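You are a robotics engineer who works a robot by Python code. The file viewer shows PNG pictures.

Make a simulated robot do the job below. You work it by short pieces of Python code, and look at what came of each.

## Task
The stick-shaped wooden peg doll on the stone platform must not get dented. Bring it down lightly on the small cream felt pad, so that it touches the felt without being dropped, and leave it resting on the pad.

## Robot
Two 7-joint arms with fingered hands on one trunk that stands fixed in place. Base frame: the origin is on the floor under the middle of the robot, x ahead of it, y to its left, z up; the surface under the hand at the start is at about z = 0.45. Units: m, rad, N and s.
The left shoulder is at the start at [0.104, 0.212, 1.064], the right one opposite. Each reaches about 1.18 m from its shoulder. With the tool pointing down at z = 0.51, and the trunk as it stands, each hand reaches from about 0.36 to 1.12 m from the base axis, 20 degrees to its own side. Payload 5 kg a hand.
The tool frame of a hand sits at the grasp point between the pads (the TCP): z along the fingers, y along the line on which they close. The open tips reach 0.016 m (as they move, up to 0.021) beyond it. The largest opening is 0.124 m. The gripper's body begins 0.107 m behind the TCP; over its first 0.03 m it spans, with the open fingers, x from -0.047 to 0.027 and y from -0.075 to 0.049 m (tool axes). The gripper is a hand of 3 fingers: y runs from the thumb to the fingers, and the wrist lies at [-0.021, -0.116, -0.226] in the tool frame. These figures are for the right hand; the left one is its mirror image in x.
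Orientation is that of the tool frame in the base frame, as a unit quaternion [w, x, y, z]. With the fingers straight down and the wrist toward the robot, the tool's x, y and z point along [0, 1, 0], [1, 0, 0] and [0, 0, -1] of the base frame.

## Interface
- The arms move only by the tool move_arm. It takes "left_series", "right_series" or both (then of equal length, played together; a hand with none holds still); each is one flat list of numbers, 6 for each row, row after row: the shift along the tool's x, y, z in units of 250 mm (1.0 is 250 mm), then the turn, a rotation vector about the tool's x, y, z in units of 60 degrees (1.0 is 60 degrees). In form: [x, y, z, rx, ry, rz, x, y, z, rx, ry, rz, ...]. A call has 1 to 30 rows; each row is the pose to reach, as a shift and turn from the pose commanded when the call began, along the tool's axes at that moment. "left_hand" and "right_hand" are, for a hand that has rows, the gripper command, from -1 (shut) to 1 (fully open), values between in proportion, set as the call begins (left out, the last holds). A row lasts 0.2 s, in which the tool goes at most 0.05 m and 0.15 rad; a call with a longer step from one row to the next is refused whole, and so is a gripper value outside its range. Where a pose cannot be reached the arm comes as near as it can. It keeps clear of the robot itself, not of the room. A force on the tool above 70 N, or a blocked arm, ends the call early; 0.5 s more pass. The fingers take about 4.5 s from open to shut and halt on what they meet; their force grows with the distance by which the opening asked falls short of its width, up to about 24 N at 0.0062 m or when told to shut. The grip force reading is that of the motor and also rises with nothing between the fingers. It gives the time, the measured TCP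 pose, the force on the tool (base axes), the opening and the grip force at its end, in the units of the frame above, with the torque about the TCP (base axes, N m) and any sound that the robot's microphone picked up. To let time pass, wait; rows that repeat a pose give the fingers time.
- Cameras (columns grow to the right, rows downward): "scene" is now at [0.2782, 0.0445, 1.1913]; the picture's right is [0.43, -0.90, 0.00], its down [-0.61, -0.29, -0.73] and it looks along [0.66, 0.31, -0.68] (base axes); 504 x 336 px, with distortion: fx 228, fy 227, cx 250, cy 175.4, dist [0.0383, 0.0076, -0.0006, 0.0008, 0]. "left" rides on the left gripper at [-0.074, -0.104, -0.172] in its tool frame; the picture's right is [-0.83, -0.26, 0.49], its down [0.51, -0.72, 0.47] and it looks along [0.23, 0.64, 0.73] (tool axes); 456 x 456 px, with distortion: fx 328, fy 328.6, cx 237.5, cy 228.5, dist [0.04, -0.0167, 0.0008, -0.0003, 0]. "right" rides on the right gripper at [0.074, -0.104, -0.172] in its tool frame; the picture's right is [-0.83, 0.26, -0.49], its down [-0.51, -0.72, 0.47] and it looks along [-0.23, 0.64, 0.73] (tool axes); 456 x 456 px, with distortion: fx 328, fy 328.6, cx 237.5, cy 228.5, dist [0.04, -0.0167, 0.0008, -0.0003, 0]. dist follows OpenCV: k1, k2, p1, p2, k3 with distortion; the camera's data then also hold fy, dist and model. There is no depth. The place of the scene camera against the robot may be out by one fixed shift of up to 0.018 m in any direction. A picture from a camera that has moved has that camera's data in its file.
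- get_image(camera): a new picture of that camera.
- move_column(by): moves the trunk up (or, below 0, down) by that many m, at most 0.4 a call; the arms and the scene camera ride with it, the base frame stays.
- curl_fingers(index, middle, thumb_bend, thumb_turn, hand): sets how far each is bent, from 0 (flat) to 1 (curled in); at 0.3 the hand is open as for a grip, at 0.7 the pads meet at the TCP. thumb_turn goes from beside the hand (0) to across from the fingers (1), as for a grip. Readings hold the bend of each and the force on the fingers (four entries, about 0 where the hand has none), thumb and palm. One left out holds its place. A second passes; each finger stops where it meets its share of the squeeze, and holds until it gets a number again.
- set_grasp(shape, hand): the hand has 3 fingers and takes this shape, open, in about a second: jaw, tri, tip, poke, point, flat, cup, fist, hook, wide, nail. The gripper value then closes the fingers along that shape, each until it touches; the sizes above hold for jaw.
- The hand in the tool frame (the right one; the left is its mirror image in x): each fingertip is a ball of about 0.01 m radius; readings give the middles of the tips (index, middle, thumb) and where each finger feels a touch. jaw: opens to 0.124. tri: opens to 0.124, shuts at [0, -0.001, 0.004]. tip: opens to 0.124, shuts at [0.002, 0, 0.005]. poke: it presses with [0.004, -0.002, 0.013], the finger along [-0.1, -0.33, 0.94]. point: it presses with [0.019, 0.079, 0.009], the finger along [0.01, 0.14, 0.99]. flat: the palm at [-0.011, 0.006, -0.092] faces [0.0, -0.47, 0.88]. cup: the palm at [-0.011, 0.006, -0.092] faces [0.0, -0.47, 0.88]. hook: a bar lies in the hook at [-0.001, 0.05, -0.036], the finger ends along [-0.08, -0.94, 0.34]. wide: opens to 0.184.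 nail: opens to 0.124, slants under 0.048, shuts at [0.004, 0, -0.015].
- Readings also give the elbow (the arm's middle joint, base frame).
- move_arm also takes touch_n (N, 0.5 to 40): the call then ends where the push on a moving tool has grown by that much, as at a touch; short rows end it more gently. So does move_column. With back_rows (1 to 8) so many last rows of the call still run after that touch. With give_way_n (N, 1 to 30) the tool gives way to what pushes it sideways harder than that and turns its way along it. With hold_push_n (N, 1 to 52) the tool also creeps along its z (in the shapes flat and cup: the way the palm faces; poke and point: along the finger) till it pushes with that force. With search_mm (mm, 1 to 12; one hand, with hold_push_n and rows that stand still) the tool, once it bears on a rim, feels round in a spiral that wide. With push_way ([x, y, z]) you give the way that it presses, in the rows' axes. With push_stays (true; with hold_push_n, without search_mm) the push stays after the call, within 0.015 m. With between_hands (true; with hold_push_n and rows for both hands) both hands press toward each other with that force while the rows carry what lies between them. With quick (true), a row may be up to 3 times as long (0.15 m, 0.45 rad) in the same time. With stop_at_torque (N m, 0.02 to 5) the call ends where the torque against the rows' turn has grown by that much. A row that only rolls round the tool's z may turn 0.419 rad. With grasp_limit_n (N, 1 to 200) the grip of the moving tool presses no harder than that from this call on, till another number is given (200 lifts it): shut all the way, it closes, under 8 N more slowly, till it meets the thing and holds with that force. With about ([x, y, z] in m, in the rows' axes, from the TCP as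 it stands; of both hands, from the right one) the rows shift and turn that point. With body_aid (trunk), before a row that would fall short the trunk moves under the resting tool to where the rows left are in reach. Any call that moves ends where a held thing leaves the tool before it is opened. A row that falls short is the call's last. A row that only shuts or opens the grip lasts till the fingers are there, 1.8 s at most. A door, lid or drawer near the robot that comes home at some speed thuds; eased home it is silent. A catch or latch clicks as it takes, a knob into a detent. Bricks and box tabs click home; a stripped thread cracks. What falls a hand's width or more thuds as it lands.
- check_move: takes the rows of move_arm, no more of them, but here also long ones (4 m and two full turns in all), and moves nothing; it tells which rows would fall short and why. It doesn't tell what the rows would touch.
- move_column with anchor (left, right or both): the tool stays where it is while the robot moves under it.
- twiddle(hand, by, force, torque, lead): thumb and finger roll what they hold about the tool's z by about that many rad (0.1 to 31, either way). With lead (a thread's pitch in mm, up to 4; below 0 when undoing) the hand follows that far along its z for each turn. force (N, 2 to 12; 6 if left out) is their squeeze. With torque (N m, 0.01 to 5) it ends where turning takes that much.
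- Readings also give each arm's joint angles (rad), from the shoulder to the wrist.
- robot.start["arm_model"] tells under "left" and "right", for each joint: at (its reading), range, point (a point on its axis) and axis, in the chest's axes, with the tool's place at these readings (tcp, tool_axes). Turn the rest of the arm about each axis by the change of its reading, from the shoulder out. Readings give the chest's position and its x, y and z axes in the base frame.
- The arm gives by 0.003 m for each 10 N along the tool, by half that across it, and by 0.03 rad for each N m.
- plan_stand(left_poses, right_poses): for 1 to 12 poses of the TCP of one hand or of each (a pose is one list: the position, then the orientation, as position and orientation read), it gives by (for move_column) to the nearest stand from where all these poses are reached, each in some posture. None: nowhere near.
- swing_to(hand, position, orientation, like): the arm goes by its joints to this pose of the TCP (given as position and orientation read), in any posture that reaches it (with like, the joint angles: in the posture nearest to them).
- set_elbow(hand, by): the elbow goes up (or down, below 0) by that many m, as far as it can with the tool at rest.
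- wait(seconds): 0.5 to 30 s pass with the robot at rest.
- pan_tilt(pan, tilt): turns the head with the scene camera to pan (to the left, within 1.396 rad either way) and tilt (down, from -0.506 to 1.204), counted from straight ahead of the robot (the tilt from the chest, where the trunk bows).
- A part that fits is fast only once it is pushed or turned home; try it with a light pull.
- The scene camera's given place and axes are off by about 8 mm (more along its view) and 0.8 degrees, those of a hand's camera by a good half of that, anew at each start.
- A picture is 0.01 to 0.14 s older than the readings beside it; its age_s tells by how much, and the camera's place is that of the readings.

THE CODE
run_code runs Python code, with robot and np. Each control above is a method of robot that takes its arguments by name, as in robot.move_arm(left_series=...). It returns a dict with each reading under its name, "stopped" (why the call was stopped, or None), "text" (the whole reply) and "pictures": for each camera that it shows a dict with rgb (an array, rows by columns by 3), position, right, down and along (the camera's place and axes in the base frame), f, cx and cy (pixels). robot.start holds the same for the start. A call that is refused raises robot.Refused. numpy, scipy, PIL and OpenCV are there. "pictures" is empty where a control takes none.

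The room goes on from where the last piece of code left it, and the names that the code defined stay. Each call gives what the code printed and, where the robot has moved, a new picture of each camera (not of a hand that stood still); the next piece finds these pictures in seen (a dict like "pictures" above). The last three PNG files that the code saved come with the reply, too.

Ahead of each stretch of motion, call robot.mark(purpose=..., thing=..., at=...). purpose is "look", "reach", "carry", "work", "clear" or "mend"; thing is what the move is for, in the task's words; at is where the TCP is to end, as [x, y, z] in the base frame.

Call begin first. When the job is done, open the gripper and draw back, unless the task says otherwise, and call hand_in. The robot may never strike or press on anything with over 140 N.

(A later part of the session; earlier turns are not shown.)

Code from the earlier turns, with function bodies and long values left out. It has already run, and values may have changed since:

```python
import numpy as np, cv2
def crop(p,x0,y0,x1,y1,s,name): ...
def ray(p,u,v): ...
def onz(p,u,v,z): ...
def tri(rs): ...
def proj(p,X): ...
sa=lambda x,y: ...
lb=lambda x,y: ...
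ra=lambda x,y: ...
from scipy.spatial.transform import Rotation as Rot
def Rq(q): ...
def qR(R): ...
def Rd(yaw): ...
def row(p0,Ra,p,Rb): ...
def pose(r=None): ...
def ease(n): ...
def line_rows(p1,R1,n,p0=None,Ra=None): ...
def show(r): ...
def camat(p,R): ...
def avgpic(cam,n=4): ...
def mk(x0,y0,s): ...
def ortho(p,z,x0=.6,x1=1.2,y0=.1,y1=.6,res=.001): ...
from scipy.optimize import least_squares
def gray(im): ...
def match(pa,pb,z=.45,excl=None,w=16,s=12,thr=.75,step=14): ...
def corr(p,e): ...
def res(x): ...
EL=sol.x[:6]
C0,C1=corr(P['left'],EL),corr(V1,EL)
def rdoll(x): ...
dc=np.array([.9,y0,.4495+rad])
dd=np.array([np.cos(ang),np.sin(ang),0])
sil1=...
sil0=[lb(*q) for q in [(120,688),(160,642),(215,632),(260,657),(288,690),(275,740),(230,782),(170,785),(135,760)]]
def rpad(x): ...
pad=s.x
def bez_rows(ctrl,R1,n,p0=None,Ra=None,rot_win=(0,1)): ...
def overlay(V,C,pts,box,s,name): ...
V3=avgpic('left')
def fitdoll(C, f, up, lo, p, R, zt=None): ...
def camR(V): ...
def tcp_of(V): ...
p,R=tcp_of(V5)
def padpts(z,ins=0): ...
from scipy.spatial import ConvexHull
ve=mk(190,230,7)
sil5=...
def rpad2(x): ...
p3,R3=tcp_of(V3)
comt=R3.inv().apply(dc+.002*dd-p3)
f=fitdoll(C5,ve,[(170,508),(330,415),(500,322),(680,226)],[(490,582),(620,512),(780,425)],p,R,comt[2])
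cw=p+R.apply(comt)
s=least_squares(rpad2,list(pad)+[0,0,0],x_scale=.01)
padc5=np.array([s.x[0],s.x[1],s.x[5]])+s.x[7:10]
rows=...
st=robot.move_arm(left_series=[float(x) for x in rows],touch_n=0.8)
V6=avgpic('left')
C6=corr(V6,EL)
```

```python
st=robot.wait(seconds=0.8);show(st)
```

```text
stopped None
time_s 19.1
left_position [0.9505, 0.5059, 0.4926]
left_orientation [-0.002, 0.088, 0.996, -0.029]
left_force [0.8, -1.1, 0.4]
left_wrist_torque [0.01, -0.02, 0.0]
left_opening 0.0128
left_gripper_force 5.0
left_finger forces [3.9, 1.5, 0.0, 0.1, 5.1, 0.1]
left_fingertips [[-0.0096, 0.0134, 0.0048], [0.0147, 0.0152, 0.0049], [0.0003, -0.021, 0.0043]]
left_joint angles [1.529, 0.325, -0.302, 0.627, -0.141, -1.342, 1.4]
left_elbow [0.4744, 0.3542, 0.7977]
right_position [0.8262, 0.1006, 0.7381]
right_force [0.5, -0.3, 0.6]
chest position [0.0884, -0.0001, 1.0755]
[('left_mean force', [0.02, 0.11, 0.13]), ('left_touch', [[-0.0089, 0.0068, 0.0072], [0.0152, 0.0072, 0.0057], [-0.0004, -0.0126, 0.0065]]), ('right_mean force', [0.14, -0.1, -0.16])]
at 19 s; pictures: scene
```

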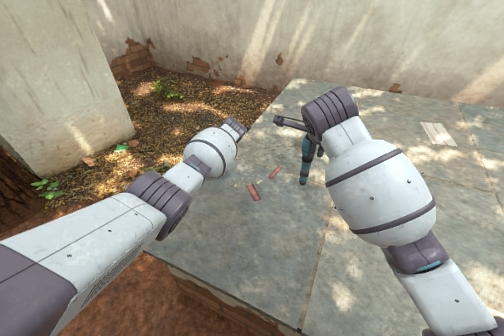

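```python
p,R=pose()
rows=[]
for d in [.15,.3,.3,.3]: rows+=row(p,R,p+[0,0,-d/1000],R)
st=robot.move_arm(left_series=[float(x) for x in rows]);show(st)
V7=avgpic('left');C7=corr(V7,EL);print(tcp_of(V7)[0])
overlay(V7,C7,padpts(pad[5]-.002,.002),(190,230,360,385),7,'a.png')
```

```text
stopped None
time_s 20.0
left_position [0.9505, 0.5059, 0.4926]
left_orientation [-0.002, 0.088, 0.996, -0.029]
left_force [0.8, -1.0, 1.2]
left_wrist_torque [-0.02, 0.01, 0.0]
left_opening 0.0128
left_gripper_force 4.7
left_finger forces [3.9, 1.6, 0.1, 0.0, 5.1, 0.1]
left_fingertips [[-0.0096, 0.0134, 0.0048], [0.0147, 0.0152, 0.0049], [0.0003, -0.021, 0.0043]]
left_joint angles [1.529, 0.325, -0.302, 0.627, -0.141, -1.342, 1.4]
left_elbow [0.4744, 0.3542, 0.7977]
right_position [0.8262, 0.1006, 0.7381]
right_force [-0.7, -0.7, 0.5]
chest position [0.0884, -0.0001, 1.0755]
[('left_mean force', [-0.36, 0.0, 0.01]), ('left_touch', [[-0.009, 0.0071, 0.0063], [0.0151, 0.0067, 0.0055], [-0.0006, -0.0129, 0.0059]]), ('right_mean force', [-0.32, -0.19, 0.18]), ("left joints allow a turn about the tool's z of", [1.92, -0.175])]
[0.9501 0.5067 0.4923]
at 20 s; pictures: scene, a.png
```

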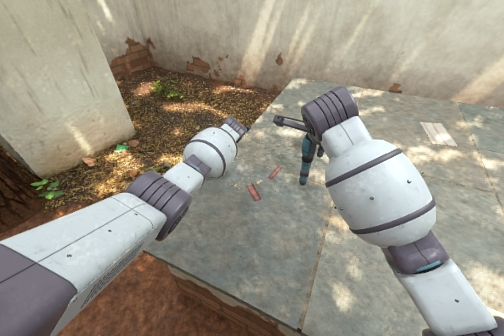

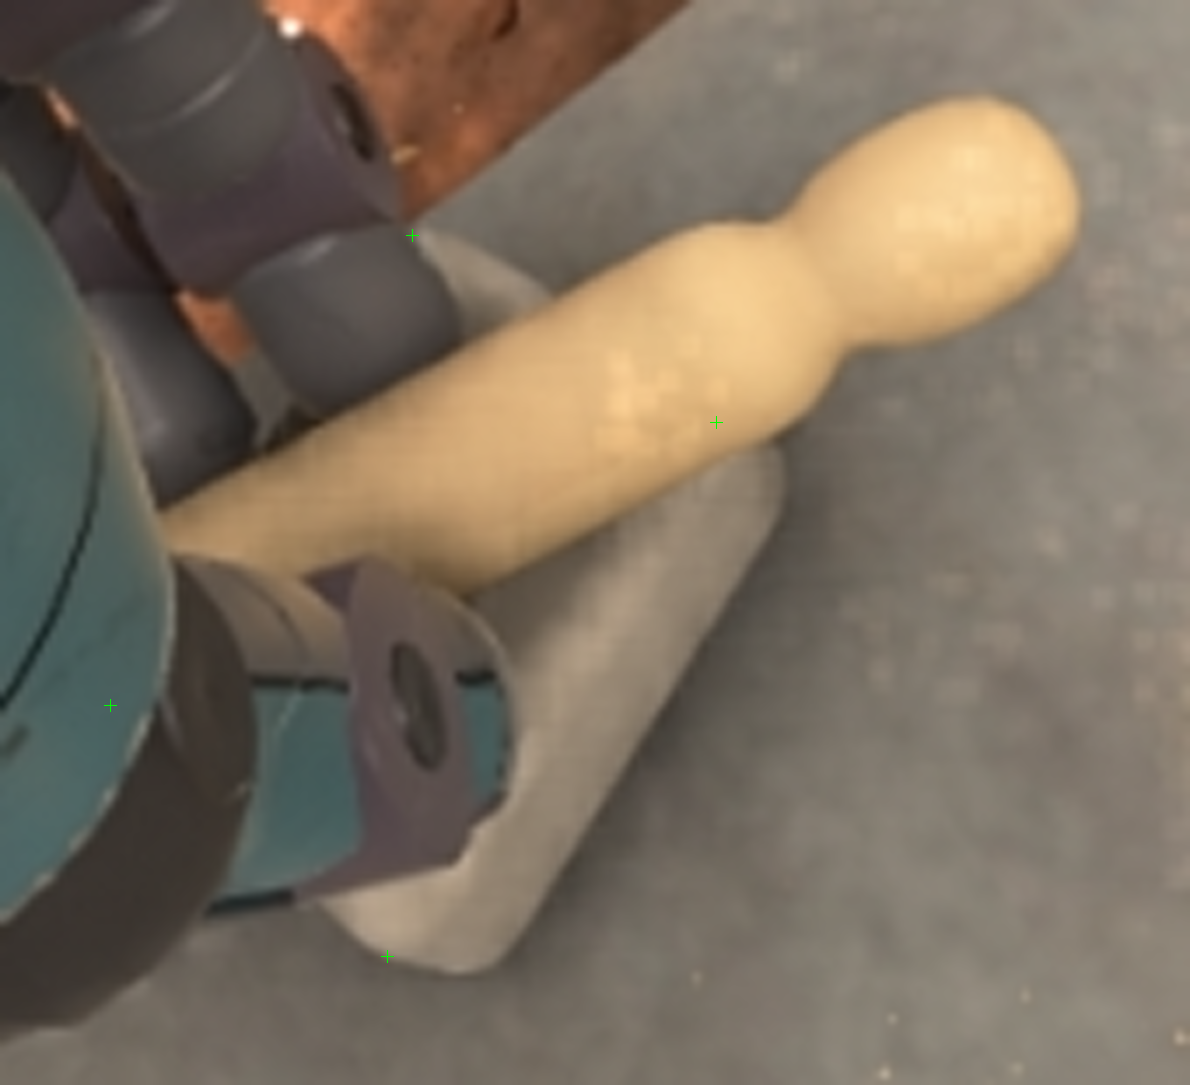

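```python
robot.mark(purpose='clear',thing='wooden peg doll on the cream felt pad',at=[0.90,0.49,0.59])
st=robot.move_arm(left_series=[0]*6*4,left_hand=.023/.062-1);show(st)
V8=avgpic('left');C8=corr(V8,EL);print(tcp_of(V8)[0])
overlay(V8,C8,padpts(pad[5]-.002,.002),(190,230,360,385),7,'a.png')
```

```text
stopped None
time_s 22.0
left_position [0.9502, 0.5074, 0.4933]
left_orientation [-0.001, 0.088, 0.996, -0.029]
left_force [0.9, 0.5, 0.2]
left_wrist_torque [0.02, 0.02, -0.01]
left_opening 0.0208
left_gripper_force 0.0
left_finger forces [0.6, 0.0, 0.0, 0.1, 0.1, 0.1]
left_fingertips [[-0.0093, 0.0201, 0.0048], [0.0153, 0.0199, 0.0045], [0.0008, -0.0245, 0.004]]
left_joint angles [1.529, 0.325, -0.302, 0.628, -0.141, -1.342, 1.4]
left_elbow [0.4744, 0.3542, 0.7977]
right_position [0.8261, 0.1005, 0.7382]
right_force [-0.7, 1.0, 0.7]
chest position [0.0882, -0.0002, 1.0755]
[('left_mean force', [0.14, 0.0, 0.3]), ('left_touch', [[-0.0144, 0.0208, 0.0172], None, None]), ('right_mean force', [-0.05, 0.08, 0.08]), ("left joints allow a turn about the tool's z of", [1.92, -0.175])]
[0.9515 0.5071 0.4937]
at 22 s; pictures: scene, left, a.png
```

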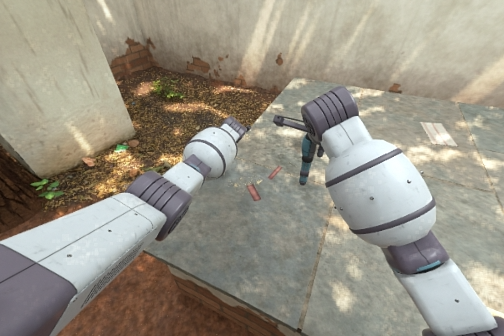

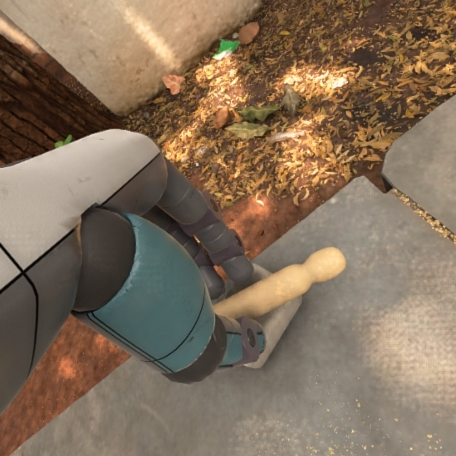

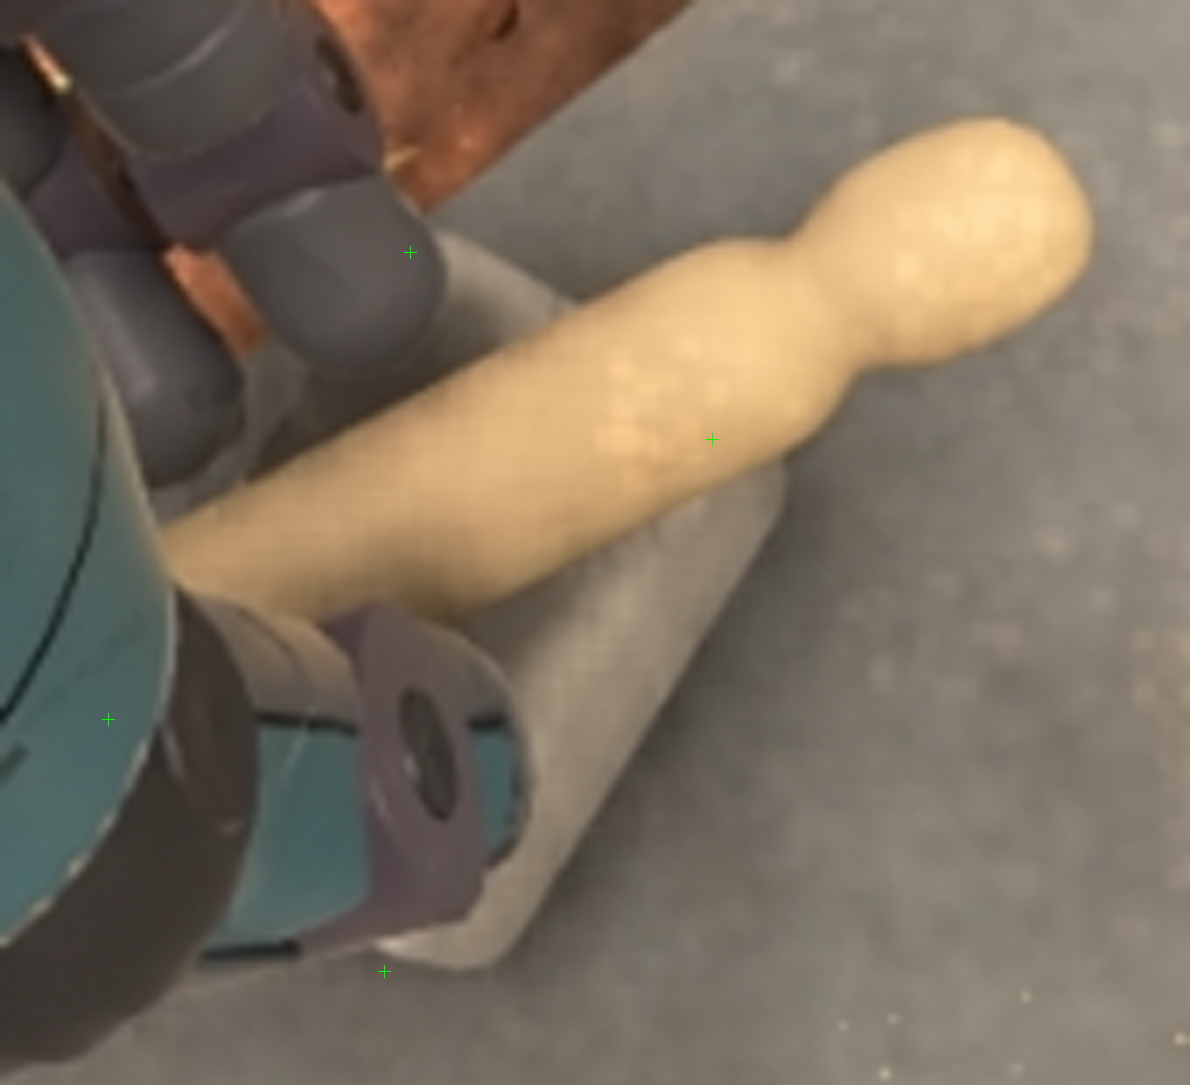

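```python
p,R=pose()
rows=[]
for d in [1.5,3,4,4.5]: rows+=row(p,R,p+np.array([0,-.3*d,d])/1000,R)
st=robot.move_arm(left_series=[float(x) for x in rows],left_hand=.031/.062-1);show(st)
V9=avgpic('left');C9=corr(V9,EL);print(tcp_of(V9)[0])
crop(V9,190,230,360,385,7,'a.png')
```

```text
stopped None
time_s 23.0
left_position [0.9507, 0.505, 0.4953]
left_orientation [-0.002, 0.088, 0.996, -0.03]
left_force [0.9, 0.4, 0.2]
left_wrist_torque [-0.02, -0.02, 0.04]
left_opening 0.0324
left_gripper_force 0.1
left_finger forces [0.1, 0.0, 0.0, 0.0, 0.1, 0.0]
left_fingertips [[-0.0093, 0.0252, 0.0052], [0.0151, 0.0248, 0.0047], [0.0004, -0.0268, 0.0028]]
left_joint angles [1.527, 0.325, -0.302, 0.641, -0.14, -1.353, 1.396]
left_elbow [0.4815, 0.3513, 0.7975]
right_position [0.8262, 0.1006, 0.7381]
right_force [0.1, -0.1, 0.5]
chest position [0.0884, -0.0001, 1.0755]
[("left joints allow a turn about the tool's z of", [1.92, -0.175])]
[0.9518 0.5059 0.4969]
at 23 s; pictures: scene, left, a.png
```

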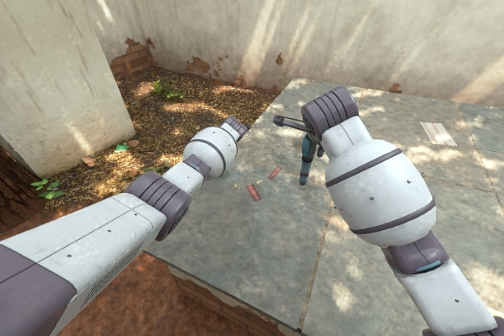

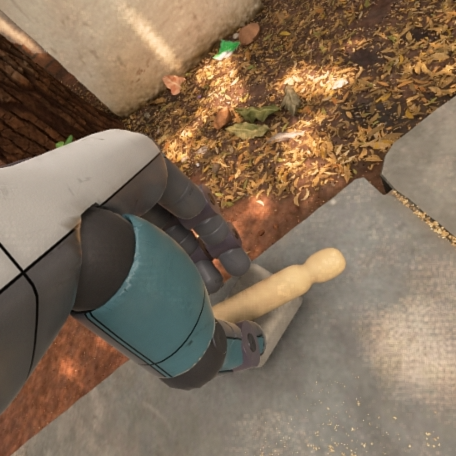

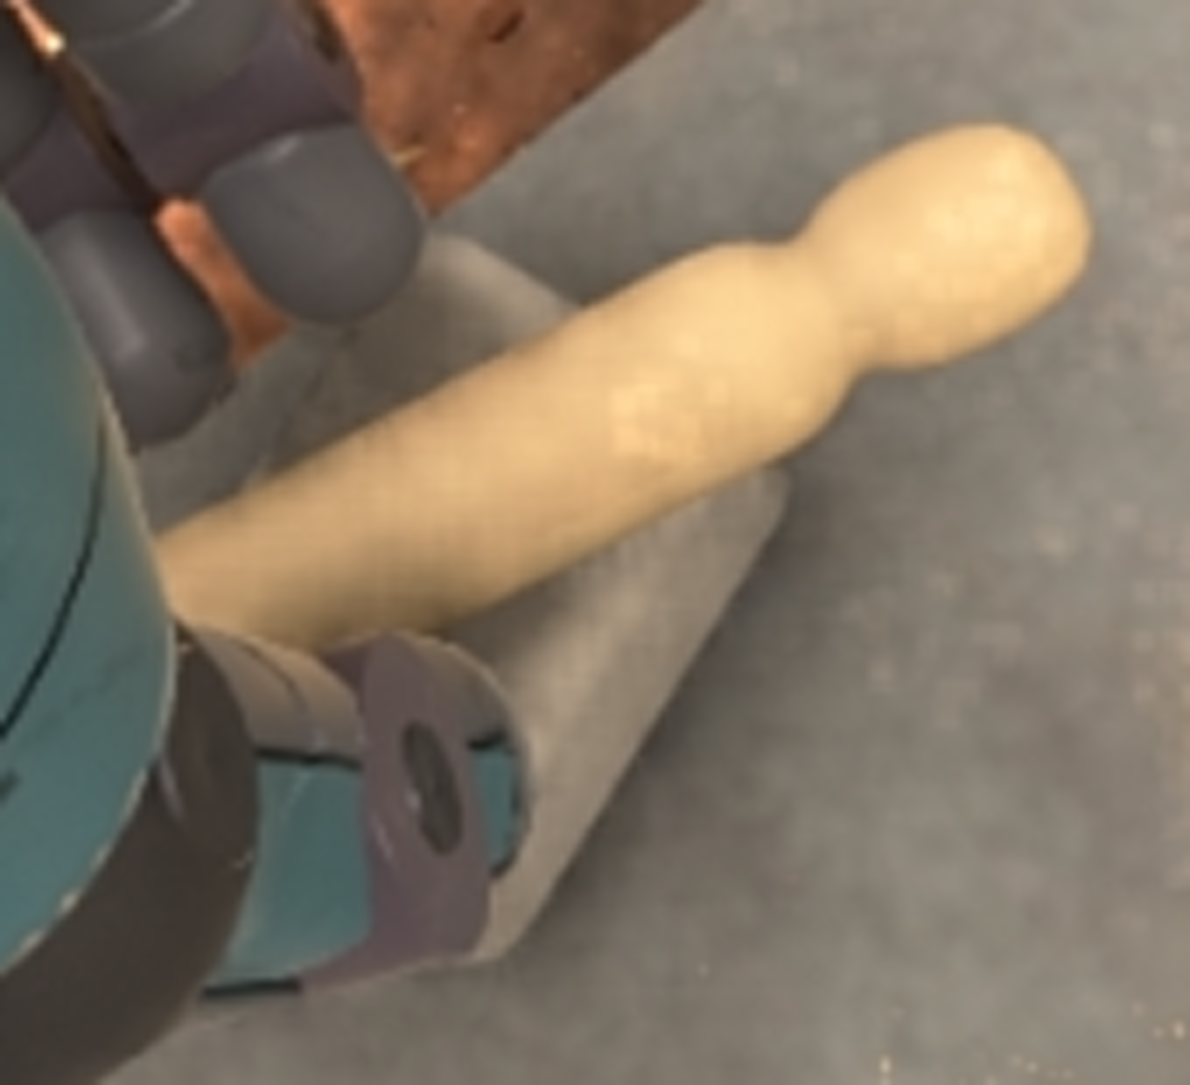

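```python
p,R=pose()
end=np.array([.86,.48,.61])
rows=bez_rows([p+[0,0,.05],p+[-.01,0,.09],end],R,14)
c=robot.check_move(left_series=rows)['text'];print(c)
if c.startswith('every row'):
    robot.mark(purpose='clear',thing='wooden peg doll on the cream felt pad',at=[float(x) for x in end])
    st=robot.move_arm(left_series=rows,left_hand=1);show(st)
    V10=avgpic('left');crop(V10,260,200,456,370,6,'a.png')
    sc_=avgpic('scene');crop(sc_,170,120,310,220,7,'b.png')
```

```text
every row is in reach
left fingertips at the last pose, as now bent (base frame): [[0.873, 0.503, 0.605], [0.849, 0.507, 0.605], [0.855, 0.453, 0.61]]
stopped None
time_s 26.1
left_position [0.8596, 0.4796, 0.611]
left_orientation [0.0, 0.088, 0.996, -0.029]
left_force [-0.1, 0.2, -0.2]
left_wrist_torque [0.01, -0.03, 0.01]
left_opening 0.1179
left_gripper_force 0.1
left_finger forces [0.1, 0.1, 0.0, 0.0, 0.0, 0.0]
left_fingertips [[-0.0083, 0.0692, 0.0047], [0.0162, 0.0707, 0.005], [-0.0001, -0.0724, 0.0022]]
left_joint angles [1.285, 0.443, -0.227, 1.333, -0.086, -1.792, 1.333]
left_elbow [0.3905, 0.411, 0.7341]
right_position [0.8261, 0.1006, 0.7383]
right_force [0.4, 0.8, -0.2]
chest position [0.0882, -0.0001, 1.0754]
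[("left joints allow a turn about the tool's z of", [3.142, -1.396])]
at 27 s; pictures: scene, left, a.png, b.png
```

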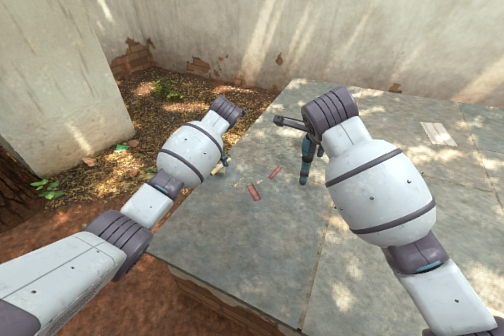

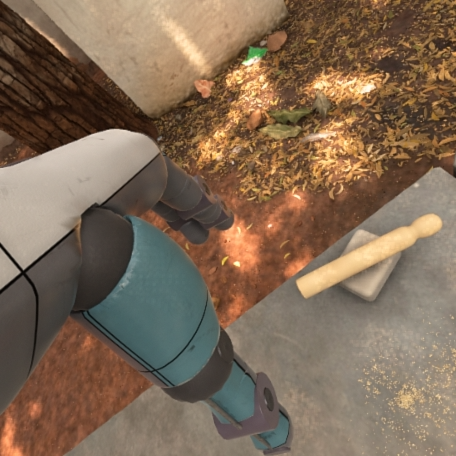

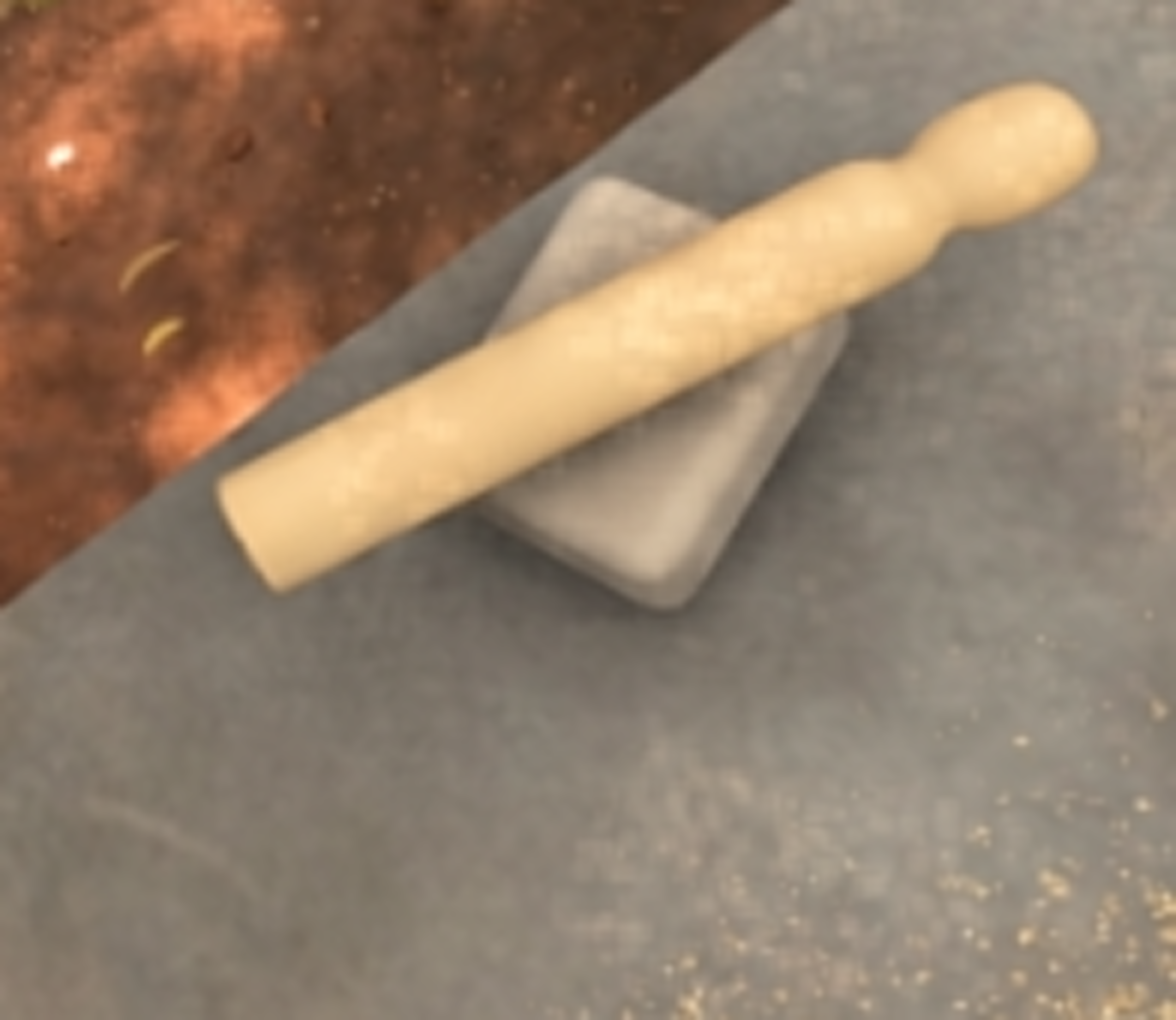

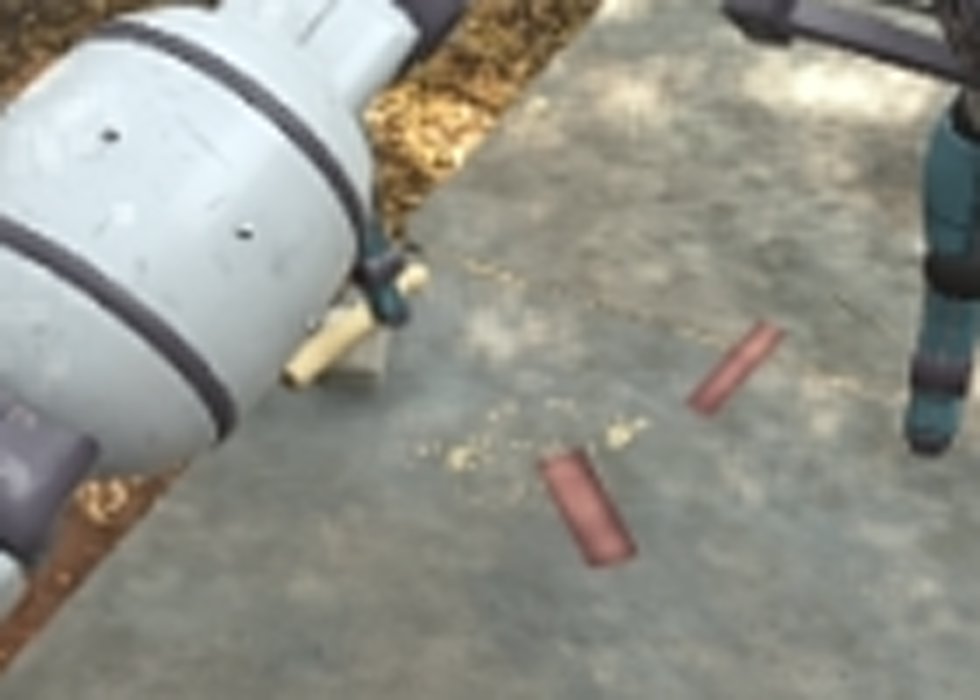

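```python
import time;time.sleep(2.5)
V11=avgpic('left');C11=corr(V11,EL)
g0,g1=[cv2.cvtColor(V['rgb'][205:305,290:450],cv2.COLOR_RGB2GRAY).astype(np.float32) for V in(V10,V11)]
print(cv2.phaseCorrelate(g0,g1),np.abs(g0-g1).max())
vf=mk(260,200,6);a=onz(C11,*vf(248,537),.484);b=onz(C11,*vf(1085,112),.484)
print('length if level',np.linalg.norm(b-a),'balance point',a+(b-a)*.47,'pad',pad[:2])
```

```text
((-0.3435277447366474, -0.13911501396588477), 0.9687423453330993) 42.0
length if level 0.13809068306868652 balance point [0.9499 0.503  0.484 ] pad [0.9489 0.5031]
at 29 s; pictures: none, as the robot has not moved
```

```python
time.sleep(2.8)
V12=avgpic('left')
def sh(A,B,b):
    g0,g1=[cv2.cvtColor(V['rgb'][b[1]:b[3],b[0]:b[2]],cv2.COLOR_RGB2GRAY).astype(np.float32) for V in(A,B)]
    return cv2.findTransformECC(g0,g1,np.eye(2,3,dtype=np.float32),cv2.MOTION_TRANSLATION)[1][:,2]
for n,b in {'head':(405,205,450,245),'foot':(288,268,325,305),'sawdust':(370,360,450,440)}.items(): print(n,sh(V10,V11,b),sh(V11,V12,b))
```

```text
head [-0.5332 -0.0743] [0.0289 0.0057]
foot [-0.3891  0.0031] [ 0.0009 -0.0052]
sawdust [-0.3817 -0.2821] [-0.0007 -0.022 ]
at 32 s; pictures: none, as the robot has not moved
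```

Request:
hand_in()

```text
Handed in.
```

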